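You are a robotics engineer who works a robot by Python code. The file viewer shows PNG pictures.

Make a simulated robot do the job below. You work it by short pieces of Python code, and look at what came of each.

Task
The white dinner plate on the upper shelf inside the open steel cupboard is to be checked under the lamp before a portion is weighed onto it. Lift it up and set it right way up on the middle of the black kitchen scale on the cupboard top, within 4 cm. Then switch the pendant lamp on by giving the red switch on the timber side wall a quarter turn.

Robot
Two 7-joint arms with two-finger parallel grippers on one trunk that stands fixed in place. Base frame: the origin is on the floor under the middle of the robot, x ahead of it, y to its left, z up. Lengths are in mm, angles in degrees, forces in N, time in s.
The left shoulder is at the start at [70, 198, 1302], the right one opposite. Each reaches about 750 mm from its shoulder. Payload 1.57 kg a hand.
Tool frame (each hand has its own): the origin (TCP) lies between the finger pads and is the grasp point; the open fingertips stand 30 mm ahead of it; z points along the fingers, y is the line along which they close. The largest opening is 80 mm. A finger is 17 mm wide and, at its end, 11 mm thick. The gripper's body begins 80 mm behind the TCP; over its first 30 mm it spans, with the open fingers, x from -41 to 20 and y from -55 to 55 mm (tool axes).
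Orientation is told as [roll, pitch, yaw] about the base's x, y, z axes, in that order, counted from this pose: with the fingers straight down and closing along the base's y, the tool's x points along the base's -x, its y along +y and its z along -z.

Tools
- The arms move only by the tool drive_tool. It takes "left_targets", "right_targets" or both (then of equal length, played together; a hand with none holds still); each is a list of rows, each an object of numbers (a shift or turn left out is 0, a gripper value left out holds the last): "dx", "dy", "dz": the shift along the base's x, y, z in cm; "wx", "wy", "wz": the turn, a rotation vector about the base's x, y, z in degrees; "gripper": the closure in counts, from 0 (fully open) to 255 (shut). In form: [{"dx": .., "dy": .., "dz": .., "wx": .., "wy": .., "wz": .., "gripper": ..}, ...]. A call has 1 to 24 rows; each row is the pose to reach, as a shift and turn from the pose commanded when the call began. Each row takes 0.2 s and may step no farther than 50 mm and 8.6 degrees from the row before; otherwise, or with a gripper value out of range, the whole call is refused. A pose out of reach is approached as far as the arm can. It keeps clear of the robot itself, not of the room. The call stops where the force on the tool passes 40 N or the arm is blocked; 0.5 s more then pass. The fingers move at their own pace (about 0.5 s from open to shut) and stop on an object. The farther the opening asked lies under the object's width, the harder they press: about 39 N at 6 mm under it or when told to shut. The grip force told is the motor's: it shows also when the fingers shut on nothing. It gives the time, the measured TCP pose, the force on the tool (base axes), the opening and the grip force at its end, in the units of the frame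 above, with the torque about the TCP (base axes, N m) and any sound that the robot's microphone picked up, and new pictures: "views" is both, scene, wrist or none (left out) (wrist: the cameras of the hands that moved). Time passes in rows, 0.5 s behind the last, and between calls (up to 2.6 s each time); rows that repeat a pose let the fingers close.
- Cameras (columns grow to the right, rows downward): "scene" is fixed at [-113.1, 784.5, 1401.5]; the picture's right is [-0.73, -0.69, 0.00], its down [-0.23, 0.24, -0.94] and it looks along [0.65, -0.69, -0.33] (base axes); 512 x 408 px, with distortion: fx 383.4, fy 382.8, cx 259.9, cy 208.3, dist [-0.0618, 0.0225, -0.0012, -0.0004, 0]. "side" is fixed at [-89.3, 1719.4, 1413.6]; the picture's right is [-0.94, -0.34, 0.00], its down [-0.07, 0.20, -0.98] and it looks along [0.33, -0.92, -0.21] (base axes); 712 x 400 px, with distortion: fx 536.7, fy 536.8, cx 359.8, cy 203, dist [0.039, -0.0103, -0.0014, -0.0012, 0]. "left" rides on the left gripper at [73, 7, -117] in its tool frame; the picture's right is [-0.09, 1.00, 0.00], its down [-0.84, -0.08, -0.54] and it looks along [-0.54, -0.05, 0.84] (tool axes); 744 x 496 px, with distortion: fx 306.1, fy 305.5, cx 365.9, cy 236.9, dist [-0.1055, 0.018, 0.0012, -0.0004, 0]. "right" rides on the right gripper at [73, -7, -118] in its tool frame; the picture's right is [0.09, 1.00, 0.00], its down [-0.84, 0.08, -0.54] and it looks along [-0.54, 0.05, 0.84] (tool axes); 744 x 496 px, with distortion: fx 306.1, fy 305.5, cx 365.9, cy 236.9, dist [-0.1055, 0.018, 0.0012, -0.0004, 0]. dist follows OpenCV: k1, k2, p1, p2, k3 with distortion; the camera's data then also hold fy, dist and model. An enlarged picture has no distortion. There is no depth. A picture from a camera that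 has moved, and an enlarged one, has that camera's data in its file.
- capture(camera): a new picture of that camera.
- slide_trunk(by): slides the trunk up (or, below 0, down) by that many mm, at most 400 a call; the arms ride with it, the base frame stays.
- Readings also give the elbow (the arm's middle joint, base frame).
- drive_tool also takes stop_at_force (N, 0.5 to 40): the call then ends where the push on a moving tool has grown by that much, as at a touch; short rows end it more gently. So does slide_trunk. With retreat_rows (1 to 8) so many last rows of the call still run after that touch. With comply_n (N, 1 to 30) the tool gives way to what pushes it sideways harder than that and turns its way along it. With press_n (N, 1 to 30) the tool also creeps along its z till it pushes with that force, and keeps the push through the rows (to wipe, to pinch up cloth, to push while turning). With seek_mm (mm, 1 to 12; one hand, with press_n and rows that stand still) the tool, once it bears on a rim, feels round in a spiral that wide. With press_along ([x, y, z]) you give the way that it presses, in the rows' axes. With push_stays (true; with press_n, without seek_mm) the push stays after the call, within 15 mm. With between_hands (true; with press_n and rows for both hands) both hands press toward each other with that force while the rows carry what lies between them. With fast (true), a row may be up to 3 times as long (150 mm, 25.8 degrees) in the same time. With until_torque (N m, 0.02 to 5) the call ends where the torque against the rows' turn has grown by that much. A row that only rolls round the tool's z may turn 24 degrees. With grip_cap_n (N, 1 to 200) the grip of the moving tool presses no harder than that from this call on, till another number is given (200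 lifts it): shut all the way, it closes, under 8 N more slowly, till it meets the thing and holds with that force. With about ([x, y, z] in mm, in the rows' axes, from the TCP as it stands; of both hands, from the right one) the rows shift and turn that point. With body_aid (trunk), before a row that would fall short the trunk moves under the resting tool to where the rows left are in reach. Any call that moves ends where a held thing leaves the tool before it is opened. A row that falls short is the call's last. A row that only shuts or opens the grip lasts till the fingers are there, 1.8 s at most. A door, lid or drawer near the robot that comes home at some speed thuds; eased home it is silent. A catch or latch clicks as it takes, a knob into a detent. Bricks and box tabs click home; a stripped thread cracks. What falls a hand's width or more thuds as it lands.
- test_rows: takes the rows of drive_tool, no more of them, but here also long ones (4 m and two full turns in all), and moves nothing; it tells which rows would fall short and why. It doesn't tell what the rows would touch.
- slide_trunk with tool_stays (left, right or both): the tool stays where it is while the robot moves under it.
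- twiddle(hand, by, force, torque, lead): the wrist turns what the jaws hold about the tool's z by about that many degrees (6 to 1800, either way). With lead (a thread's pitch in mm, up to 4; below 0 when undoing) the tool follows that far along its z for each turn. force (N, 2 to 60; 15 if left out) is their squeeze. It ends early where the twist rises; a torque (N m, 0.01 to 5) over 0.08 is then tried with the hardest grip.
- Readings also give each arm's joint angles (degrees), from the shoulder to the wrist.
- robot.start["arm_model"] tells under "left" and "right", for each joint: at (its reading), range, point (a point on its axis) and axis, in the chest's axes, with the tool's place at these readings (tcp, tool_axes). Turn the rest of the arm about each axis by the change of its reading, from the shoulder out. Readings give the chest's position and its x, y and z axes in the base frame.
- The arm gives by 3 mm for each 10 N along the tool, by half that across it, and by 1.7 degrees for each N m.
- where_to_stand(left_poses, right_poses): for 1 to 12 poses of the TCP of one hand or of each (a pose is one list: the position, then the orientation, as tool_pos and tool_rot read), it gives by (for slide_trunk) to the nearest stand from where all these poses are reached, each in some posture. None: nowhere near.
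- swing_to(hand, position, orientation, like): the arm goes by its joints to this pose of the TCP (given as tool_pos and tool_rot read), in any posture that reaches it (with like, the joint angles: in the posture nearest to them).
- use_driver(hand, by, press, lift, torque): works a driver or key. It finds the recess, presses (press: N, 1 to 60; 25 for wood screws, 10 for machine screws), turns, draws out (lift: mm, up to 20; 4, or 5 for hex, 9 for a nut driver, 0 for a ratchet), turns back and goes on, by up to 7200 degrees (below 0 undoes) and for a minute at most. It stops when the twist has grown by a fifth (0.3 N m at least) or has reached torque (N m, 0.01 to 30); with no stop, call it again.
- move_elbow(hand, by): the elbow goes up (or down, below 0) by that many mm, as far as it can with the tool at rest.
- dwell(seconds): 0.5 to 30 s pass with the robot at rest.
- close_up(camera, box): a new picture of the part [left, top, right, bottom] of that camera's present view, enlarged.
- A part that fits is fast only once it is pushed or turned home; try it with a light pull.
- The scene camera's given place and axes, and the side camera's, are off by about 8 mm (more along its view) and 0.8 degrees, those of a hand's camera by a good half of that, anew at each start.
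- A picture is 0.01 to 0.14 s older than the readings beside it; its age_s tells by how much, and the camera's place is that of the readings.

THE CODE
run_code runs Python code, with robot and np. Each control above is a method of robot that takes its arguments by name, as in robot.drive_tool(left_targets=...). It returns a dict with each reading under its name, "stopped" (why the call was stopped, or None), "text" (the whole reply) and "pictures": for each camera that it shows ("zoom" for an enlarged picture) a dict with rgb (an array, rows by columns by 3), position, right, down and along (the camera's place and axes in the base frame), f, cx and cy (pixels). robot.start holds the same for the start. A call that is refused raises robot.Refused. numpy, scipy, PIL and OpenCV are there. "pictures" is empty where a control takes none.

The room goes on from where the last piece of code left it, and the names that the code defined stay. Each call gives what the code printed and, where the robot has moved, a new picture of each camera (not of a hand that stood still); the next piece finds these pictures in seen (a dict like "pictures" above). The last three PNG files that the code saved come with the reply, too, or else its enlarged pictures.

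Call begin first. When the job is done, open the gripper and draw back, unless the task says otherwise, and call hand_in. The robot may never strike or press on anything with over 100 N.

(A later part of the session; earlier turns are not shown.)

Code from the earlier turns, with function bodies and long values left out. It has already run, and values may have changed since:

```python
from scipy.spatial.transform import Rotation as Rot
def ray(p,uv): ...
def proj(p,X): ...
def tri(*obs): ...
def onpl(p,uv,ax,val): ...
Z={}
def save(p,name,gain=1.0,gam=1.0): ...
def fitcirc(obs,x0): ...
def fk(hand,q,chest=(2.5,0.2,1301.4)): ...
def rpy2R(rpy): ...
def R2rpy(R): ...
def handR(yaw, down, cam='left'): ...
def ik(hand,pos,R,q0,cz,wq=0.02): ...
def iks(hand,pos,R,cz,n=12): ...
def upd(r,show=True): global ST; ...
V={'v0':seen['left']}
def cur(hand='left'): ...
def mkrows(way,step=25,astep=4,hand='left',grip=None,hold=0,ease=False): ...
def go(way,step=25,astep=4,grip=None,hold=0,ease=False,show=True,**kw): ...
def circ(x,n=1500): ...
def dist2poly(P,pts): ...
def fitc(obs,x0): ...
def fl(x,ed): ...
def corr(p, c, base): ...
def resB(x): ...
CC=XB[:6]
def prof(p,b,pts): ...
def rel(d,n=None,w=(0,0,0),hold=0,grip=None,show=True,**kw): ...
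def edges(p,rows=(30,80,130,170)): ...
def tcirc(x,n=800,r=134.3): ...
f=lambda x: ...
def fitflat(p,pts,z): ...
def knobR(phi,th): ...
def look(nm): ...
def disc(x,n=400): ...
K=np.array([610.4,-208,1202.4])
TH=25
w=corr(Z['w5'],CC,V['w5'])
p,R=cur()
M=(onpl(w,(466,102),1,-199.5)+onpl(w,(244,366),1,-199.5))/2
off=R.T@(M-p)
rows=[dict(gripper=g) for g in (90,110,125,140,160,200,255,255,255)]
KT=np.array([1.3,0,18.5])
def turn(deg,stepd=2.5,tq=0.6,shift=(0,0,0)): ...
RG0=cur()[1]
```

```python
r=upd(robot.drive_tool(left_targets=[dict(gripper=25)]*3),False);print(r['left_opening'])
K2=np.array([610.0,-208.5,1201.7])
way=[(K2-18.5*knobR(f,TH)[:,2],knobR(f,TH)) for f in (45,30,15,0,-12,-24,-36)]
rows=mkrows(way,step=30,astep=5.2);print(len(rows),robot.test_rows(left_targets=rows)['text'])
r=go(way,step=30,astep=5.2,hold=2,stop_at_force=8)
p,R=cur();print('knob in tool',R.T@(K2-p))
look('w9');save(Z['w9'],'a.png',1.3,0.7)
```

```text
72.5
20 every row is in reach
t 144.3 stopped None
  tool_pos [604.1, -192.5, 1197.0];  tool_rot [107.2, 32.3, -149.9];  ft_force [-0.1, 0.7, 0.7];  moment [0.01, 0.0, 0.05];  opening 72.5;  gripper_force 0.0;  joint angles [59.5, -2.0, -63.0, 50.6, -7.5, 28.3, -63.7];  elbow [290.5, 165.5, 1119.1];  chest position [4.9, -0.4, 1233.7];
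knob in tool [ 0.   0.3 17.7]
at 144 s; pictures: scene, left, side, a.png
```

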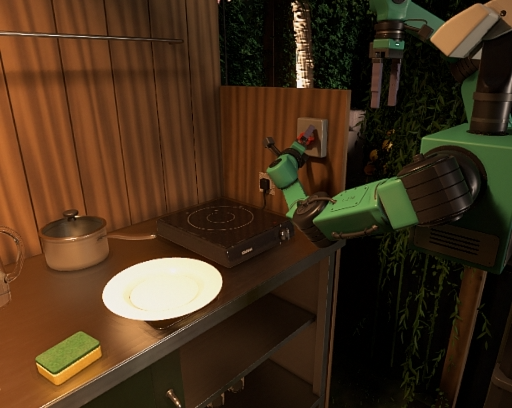

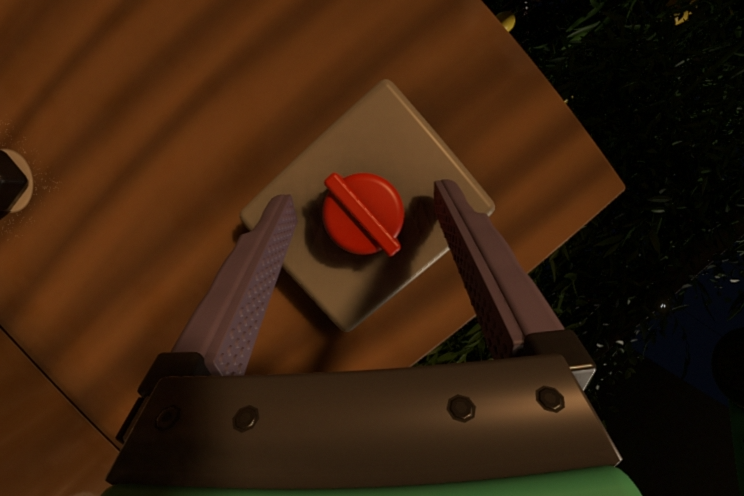

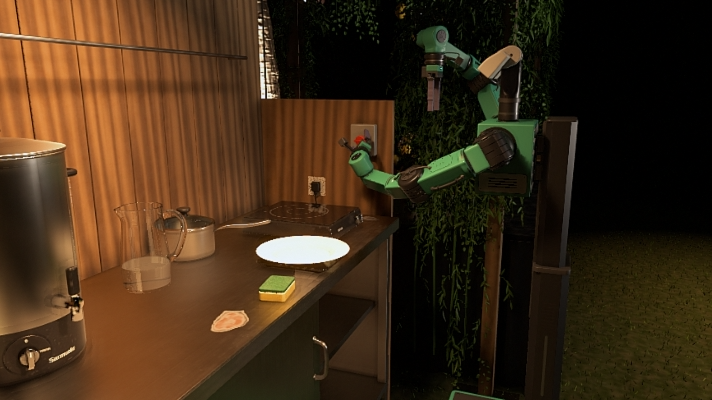

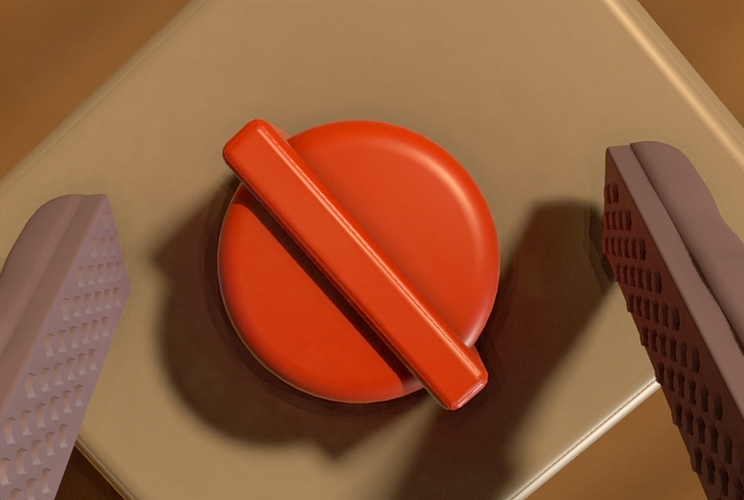

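```python
def wing(nm,a_,b_):
    w=corr(Z[nm],CC,V[nm]);A=onpl(w,a_,1,-199.5);B=onpl(w,b_,1,-199.5);d=A-B
    print('wing angle (anticlockwise)',round(float(np.degrees(np.arctan2(-d[2],d[0]))),1),'mid',(A+B)/2)
wing('w9',(241,137),(469,392))
rows=[dict(gripper=g) for g in (70,100,120,135,160,200,255,255,255)]
r=upd(robot.drive_tool(left_targets=rows))
KT=np.array([0.3,0,17.7]);RG0=cur()[1]
r=turn(-45,stepd=3)
look('w10');save(Z['w10'],'a.png',1.3,0.7)
```

```text
wing angle (anticlockwise) 0.7 mid [ 608.8 -199.5 1201.4]
t 146.9 stopped None
  tool_pos [604.9, -192.2, 1196.2];  tool_rot [107.4, 32.2, -149.7];  ft_force [3.4, -0.8, 1.3];  moment [-0.04, 0.03, 0.01];  opening 39.6;  gripper_force 38.1;  joint angles [59.3, -2.1, -62.7, 50.7, -7.5, 28.2, -64.0];  elbow [289.6, 165.6, 1118.2];  chest position [2.7, -1.5, 1232.6];
t 150.4 stopped None
  tool_pos [602.7, -191.8, 1201.1];  tool_rot [86.3, -8.4, -154.7];  ft_force [1.2, 0.0, -2.5];  moment [-0.22, 0.0, 0.11];  opening 39.6;  gripper_force 37.7;  joint angles [81.0, 10.7, -90.9, 66.9, 7.1, 8.9, -6.8];  elbow [312.6, 215.0, 1194.1];  chest position [2.9, -1.2, 1232.5];
["left joints allow a turn about the tool's z of: [200.0, -280.0]"]
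turned [-0.1 45.3 -0.3] knob pt [ 610.4 -207.7 1199.9] moment at knob [-0.26, -0.02, 0.09]
at 150 s; pictures: scene, left, side, a.png
```

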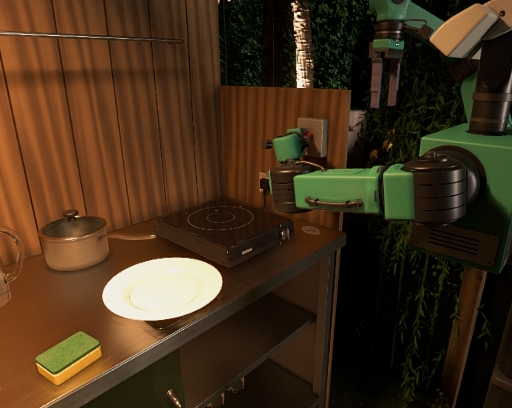

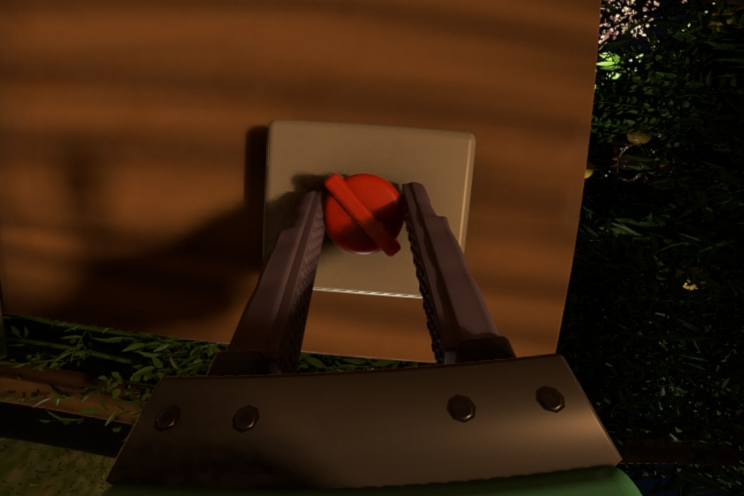

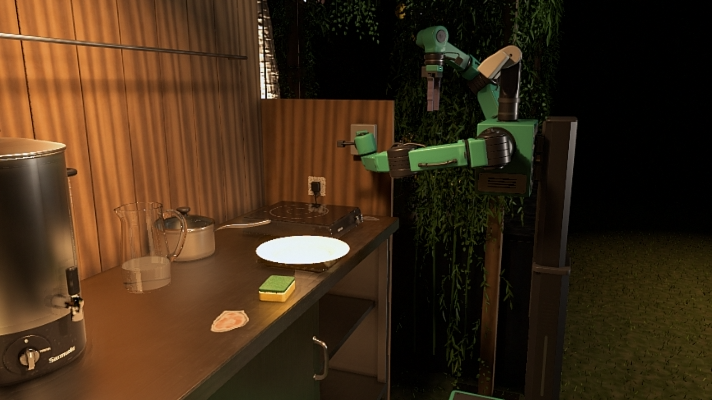

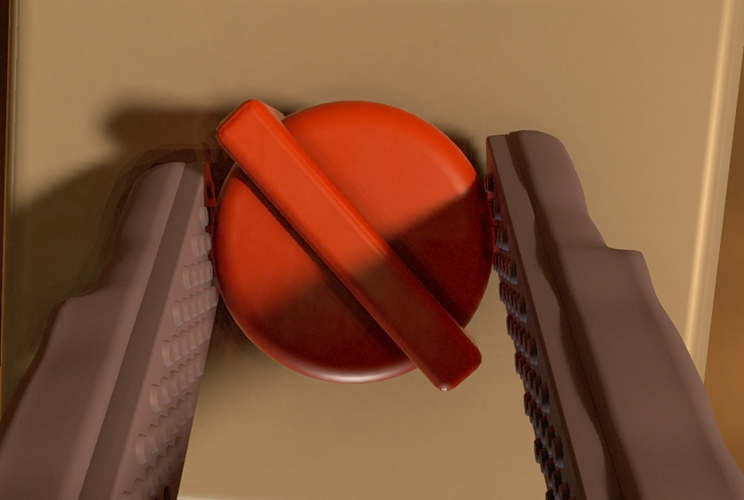

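```python
pre_scene=seen['scene']['rgb'].copy()
r=turn(-44.5,stepd=2.5,tq=0.35)
look('w11');save(Z['w11'],'a.png',1.3,0.7)
```

```text
t 154.6 stopped None
  tool_pos [605.7, -191.6, 1204.9];  tool_rot [60.1, -46.7, -141.4];  ft_force [-2.1, 1.8, -13.5];  moment [-0.08, 0.07, 0.34];  opening 39.6;  gripper_force 38.2;  joint angles [108.1, 0.2, -130.0, 53.0, 30.3, 32.6, 49.1];  elbow [312.3, 176.9, 1295.2];  chest position [4.6, -1.7, 1232.7];
heard click
["left joints allow a turn about the tool's z of: [240.0, -130.0]", 'heard: click']
turned [-0.1 89.7  0.1] knob pt [ 610.4 -207.5 1198.6] moment at knob [-0.31, -0.01, 0.36]
at 155 s; pictures: scene, left, side, a.png
```

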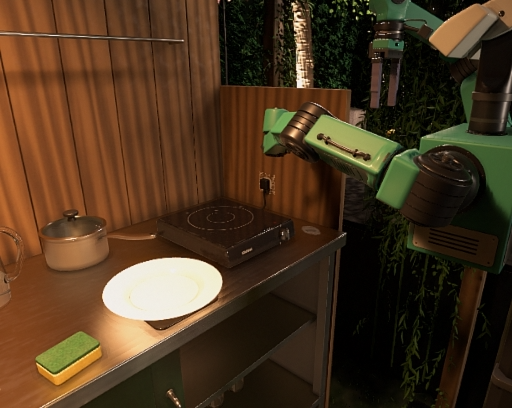

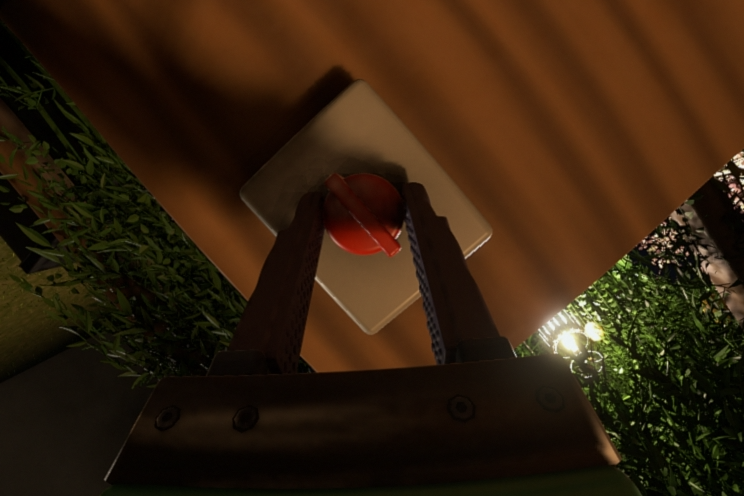

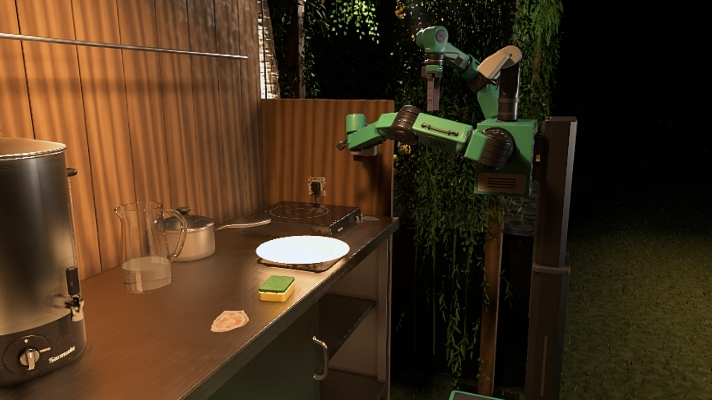

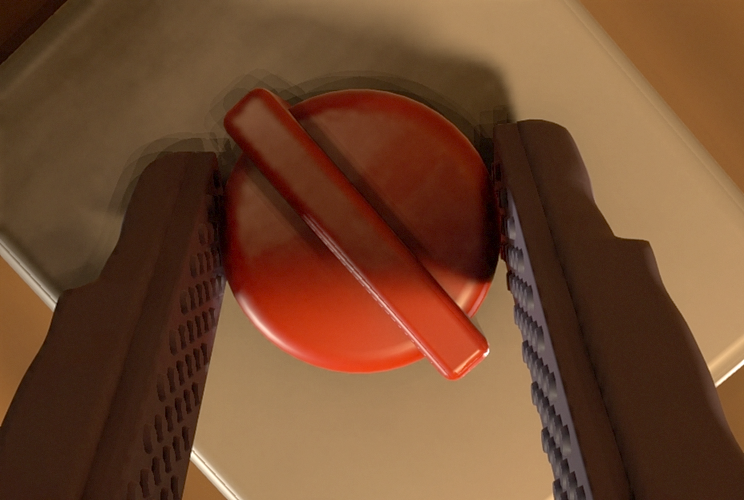

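```python
r=upd(robot.drive_tool(left_targets=[dict(gripper=g) for g in (110,80,40,0,0,0)]))
p,R=cur()
r=rel(-70*R[:,2],n=8,hold=1,stop_at_force=8)
r=go([(K-130*knobR(10,35)[:,2],knobR(10,35))],step=15,astep=4,hold=2,views='both')
look('w12');save(Z['w12'],'a.png',1.1,0.8)
```

```text
t 157.6 stopped None
  tool_pos [604.8, -191.3, 1205.3];  tool_rot [60.3, -46.8, -141.6];  ft_force [-0.1, 0.5, 0.2];  moment [-0.03, -0.04, 0.01];  opening 79.9;  gripper_force 0.1;  joint angles [107.7, 0.0, -129.9, 52.4, 30.4, 32.9, 48.9];  elbow [315.9, 175.4, 1291.2];  chest position [4.4, -1.3, 1234.0];
t 161.0 stopped None
  tool_pos [588.3, -126.1, 1230.2];  tool_rot [60.3, -46.7, -141.6];  ft_force [0.8, -0.5, 0.2];  moment [-0.01, -0.01, 0.01];  opening 79.9;  gripper_force 0.1;  joint angles [115.0, 16.1, -127.7, 71.0, 25.1, 31.1, 48.8];  elbow [300.6, 248.4, 1322.9];  chest position [4.4, -0.8, 1234.0];
t 164.3 stopped None
  tool_pos [535.4, -102.2, 1215.1];  tool_rot [84.3, -7.8, -144.7];  ft_force [0.1, 0.4, 0.9];  moment [-0.04, 0.02, -0.01];  opening 79.9;  gripper_force 0.1;  joint angles [87.1, 37.7, -96.3, 104.9, -11.1, -12.2, 15.9];  elbow [284.2, 328.9, 1219.1];  chest position [3.5, -0.4, 1234.1];
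at 164 s; pictures: scene, left, side, a.png
```

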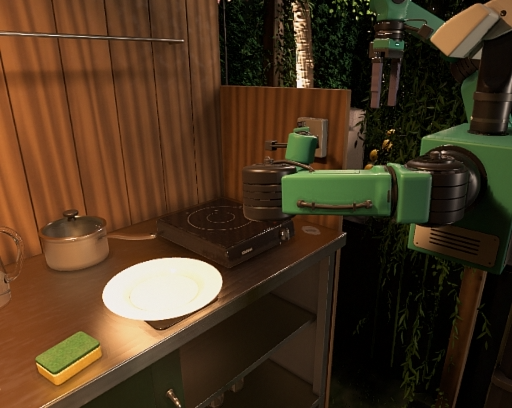

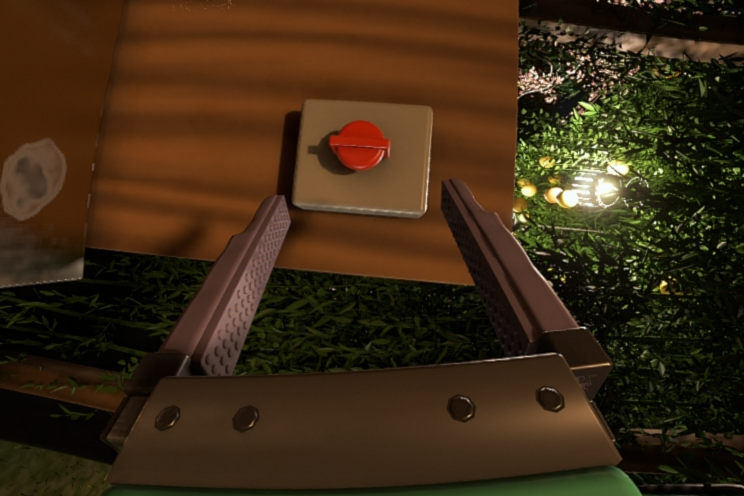

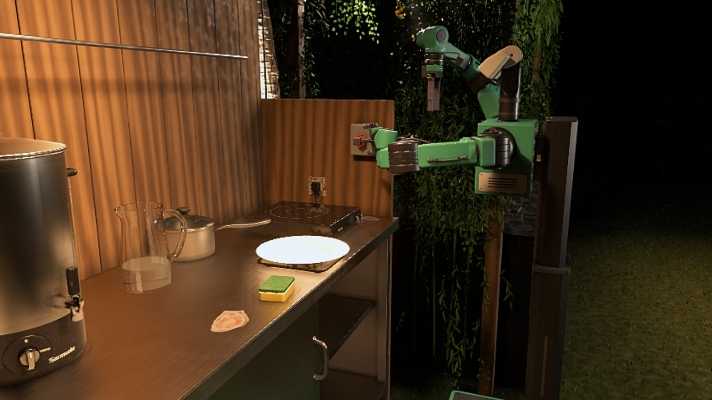

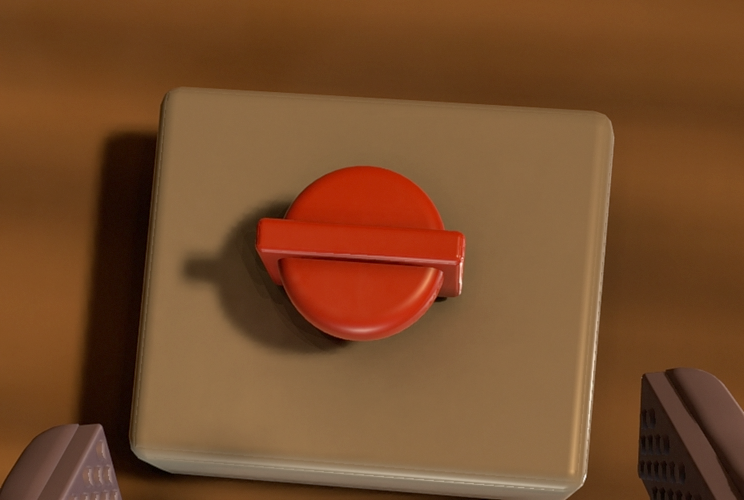

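```python
wing('w12',(257,233),(464,245))
way=[([480,20,1190],handR(-35,0)),([420,200,1150],handR(0,-25))]
rows=mkrows(way,step=18,astep=4);print(len(rows),robot.test_rows(left_targets=rows)['text'])
r=go(way,step=18,astep=4,hold=1,views='both')
r=upd(robot.dwell(seconds=3))
Z['fin']=robot.close_up(camera='side',box=[200,110,420,310])['pictures']['zoom']
Z['fin2']=robot.close_up(camera='scene',box=[95,245,235,350])['pictures']['zoom']
```

```text
wing angle (anticlockwise) 90.6 mid [ 612.5 -199.5 1201.8]
19 every row is in reach
t 169.3 stopped None
  tool_pos [418.9, 197.7, 1150.6];  tool_rot [114.6, -0.2, -90.5];  ft_force [-0.3, 0.2, 0.8];  moment [0.02, 0.0, 0.0];  opening 79.9;  gripper_force 0.0;  joint angles [47.8, 79.1, -98.3, 130.2, -77.5, -81.6, 38.6];  elbow [121.2, 439.2, 1181.0];  chest position [2.3, 0.2, 1233.8];
t 172.3 stopped None
  tool_pos [420.7, 198.2, 1148.8];  tool_rot [114.6, -0.2, -90.5];  ft_force [0.2, -1.1, 0.2];  moment [0.0, 0.01, 0.0];  opening 79.9;  gripper_force 0.0;  joint angles [47.7, 78.9, -98.3, 130.0, -77.5, -81.7, 38.6];  elbow [123.6, 438.5, 1180.4];  chest position [2.4, 0.2, 1233.8];
at 172 s; pictures: scene, left, side, 182_zoom.png, 183_zoom.png
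```

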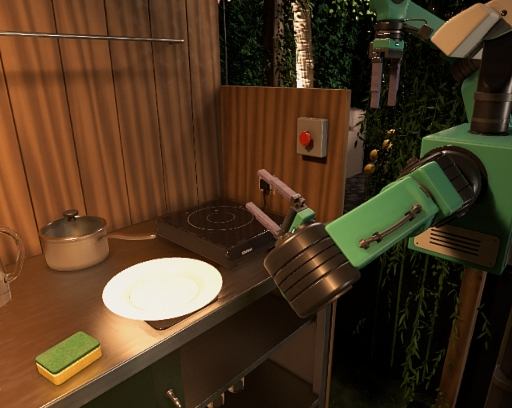

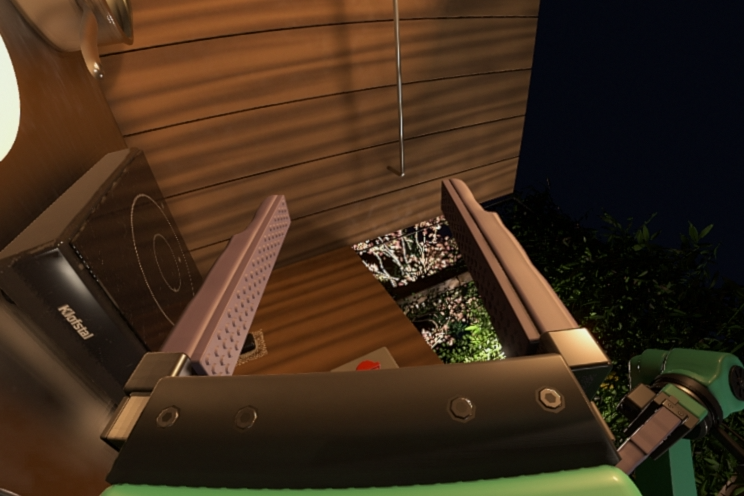

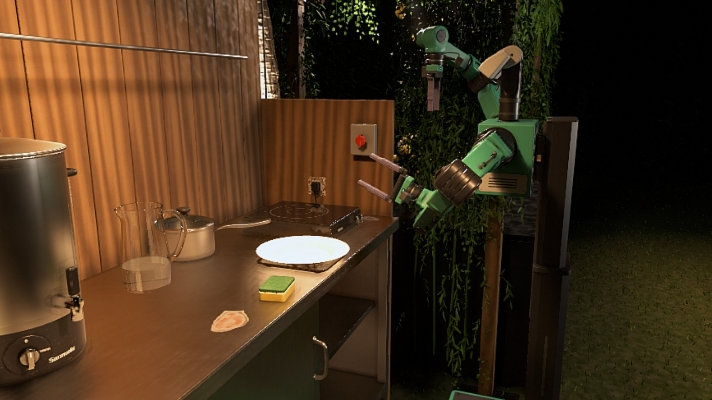

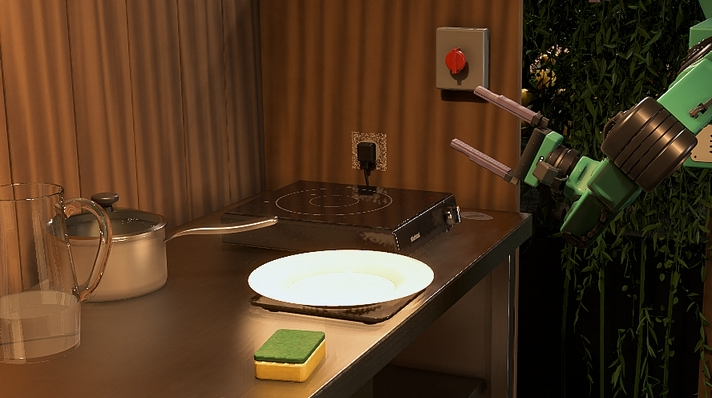

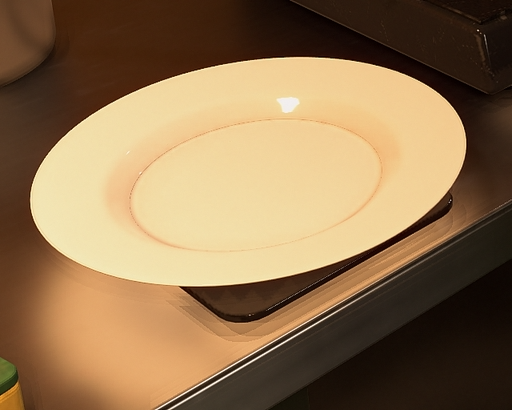

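Request:
hand_in()

```text
Handed in.
```

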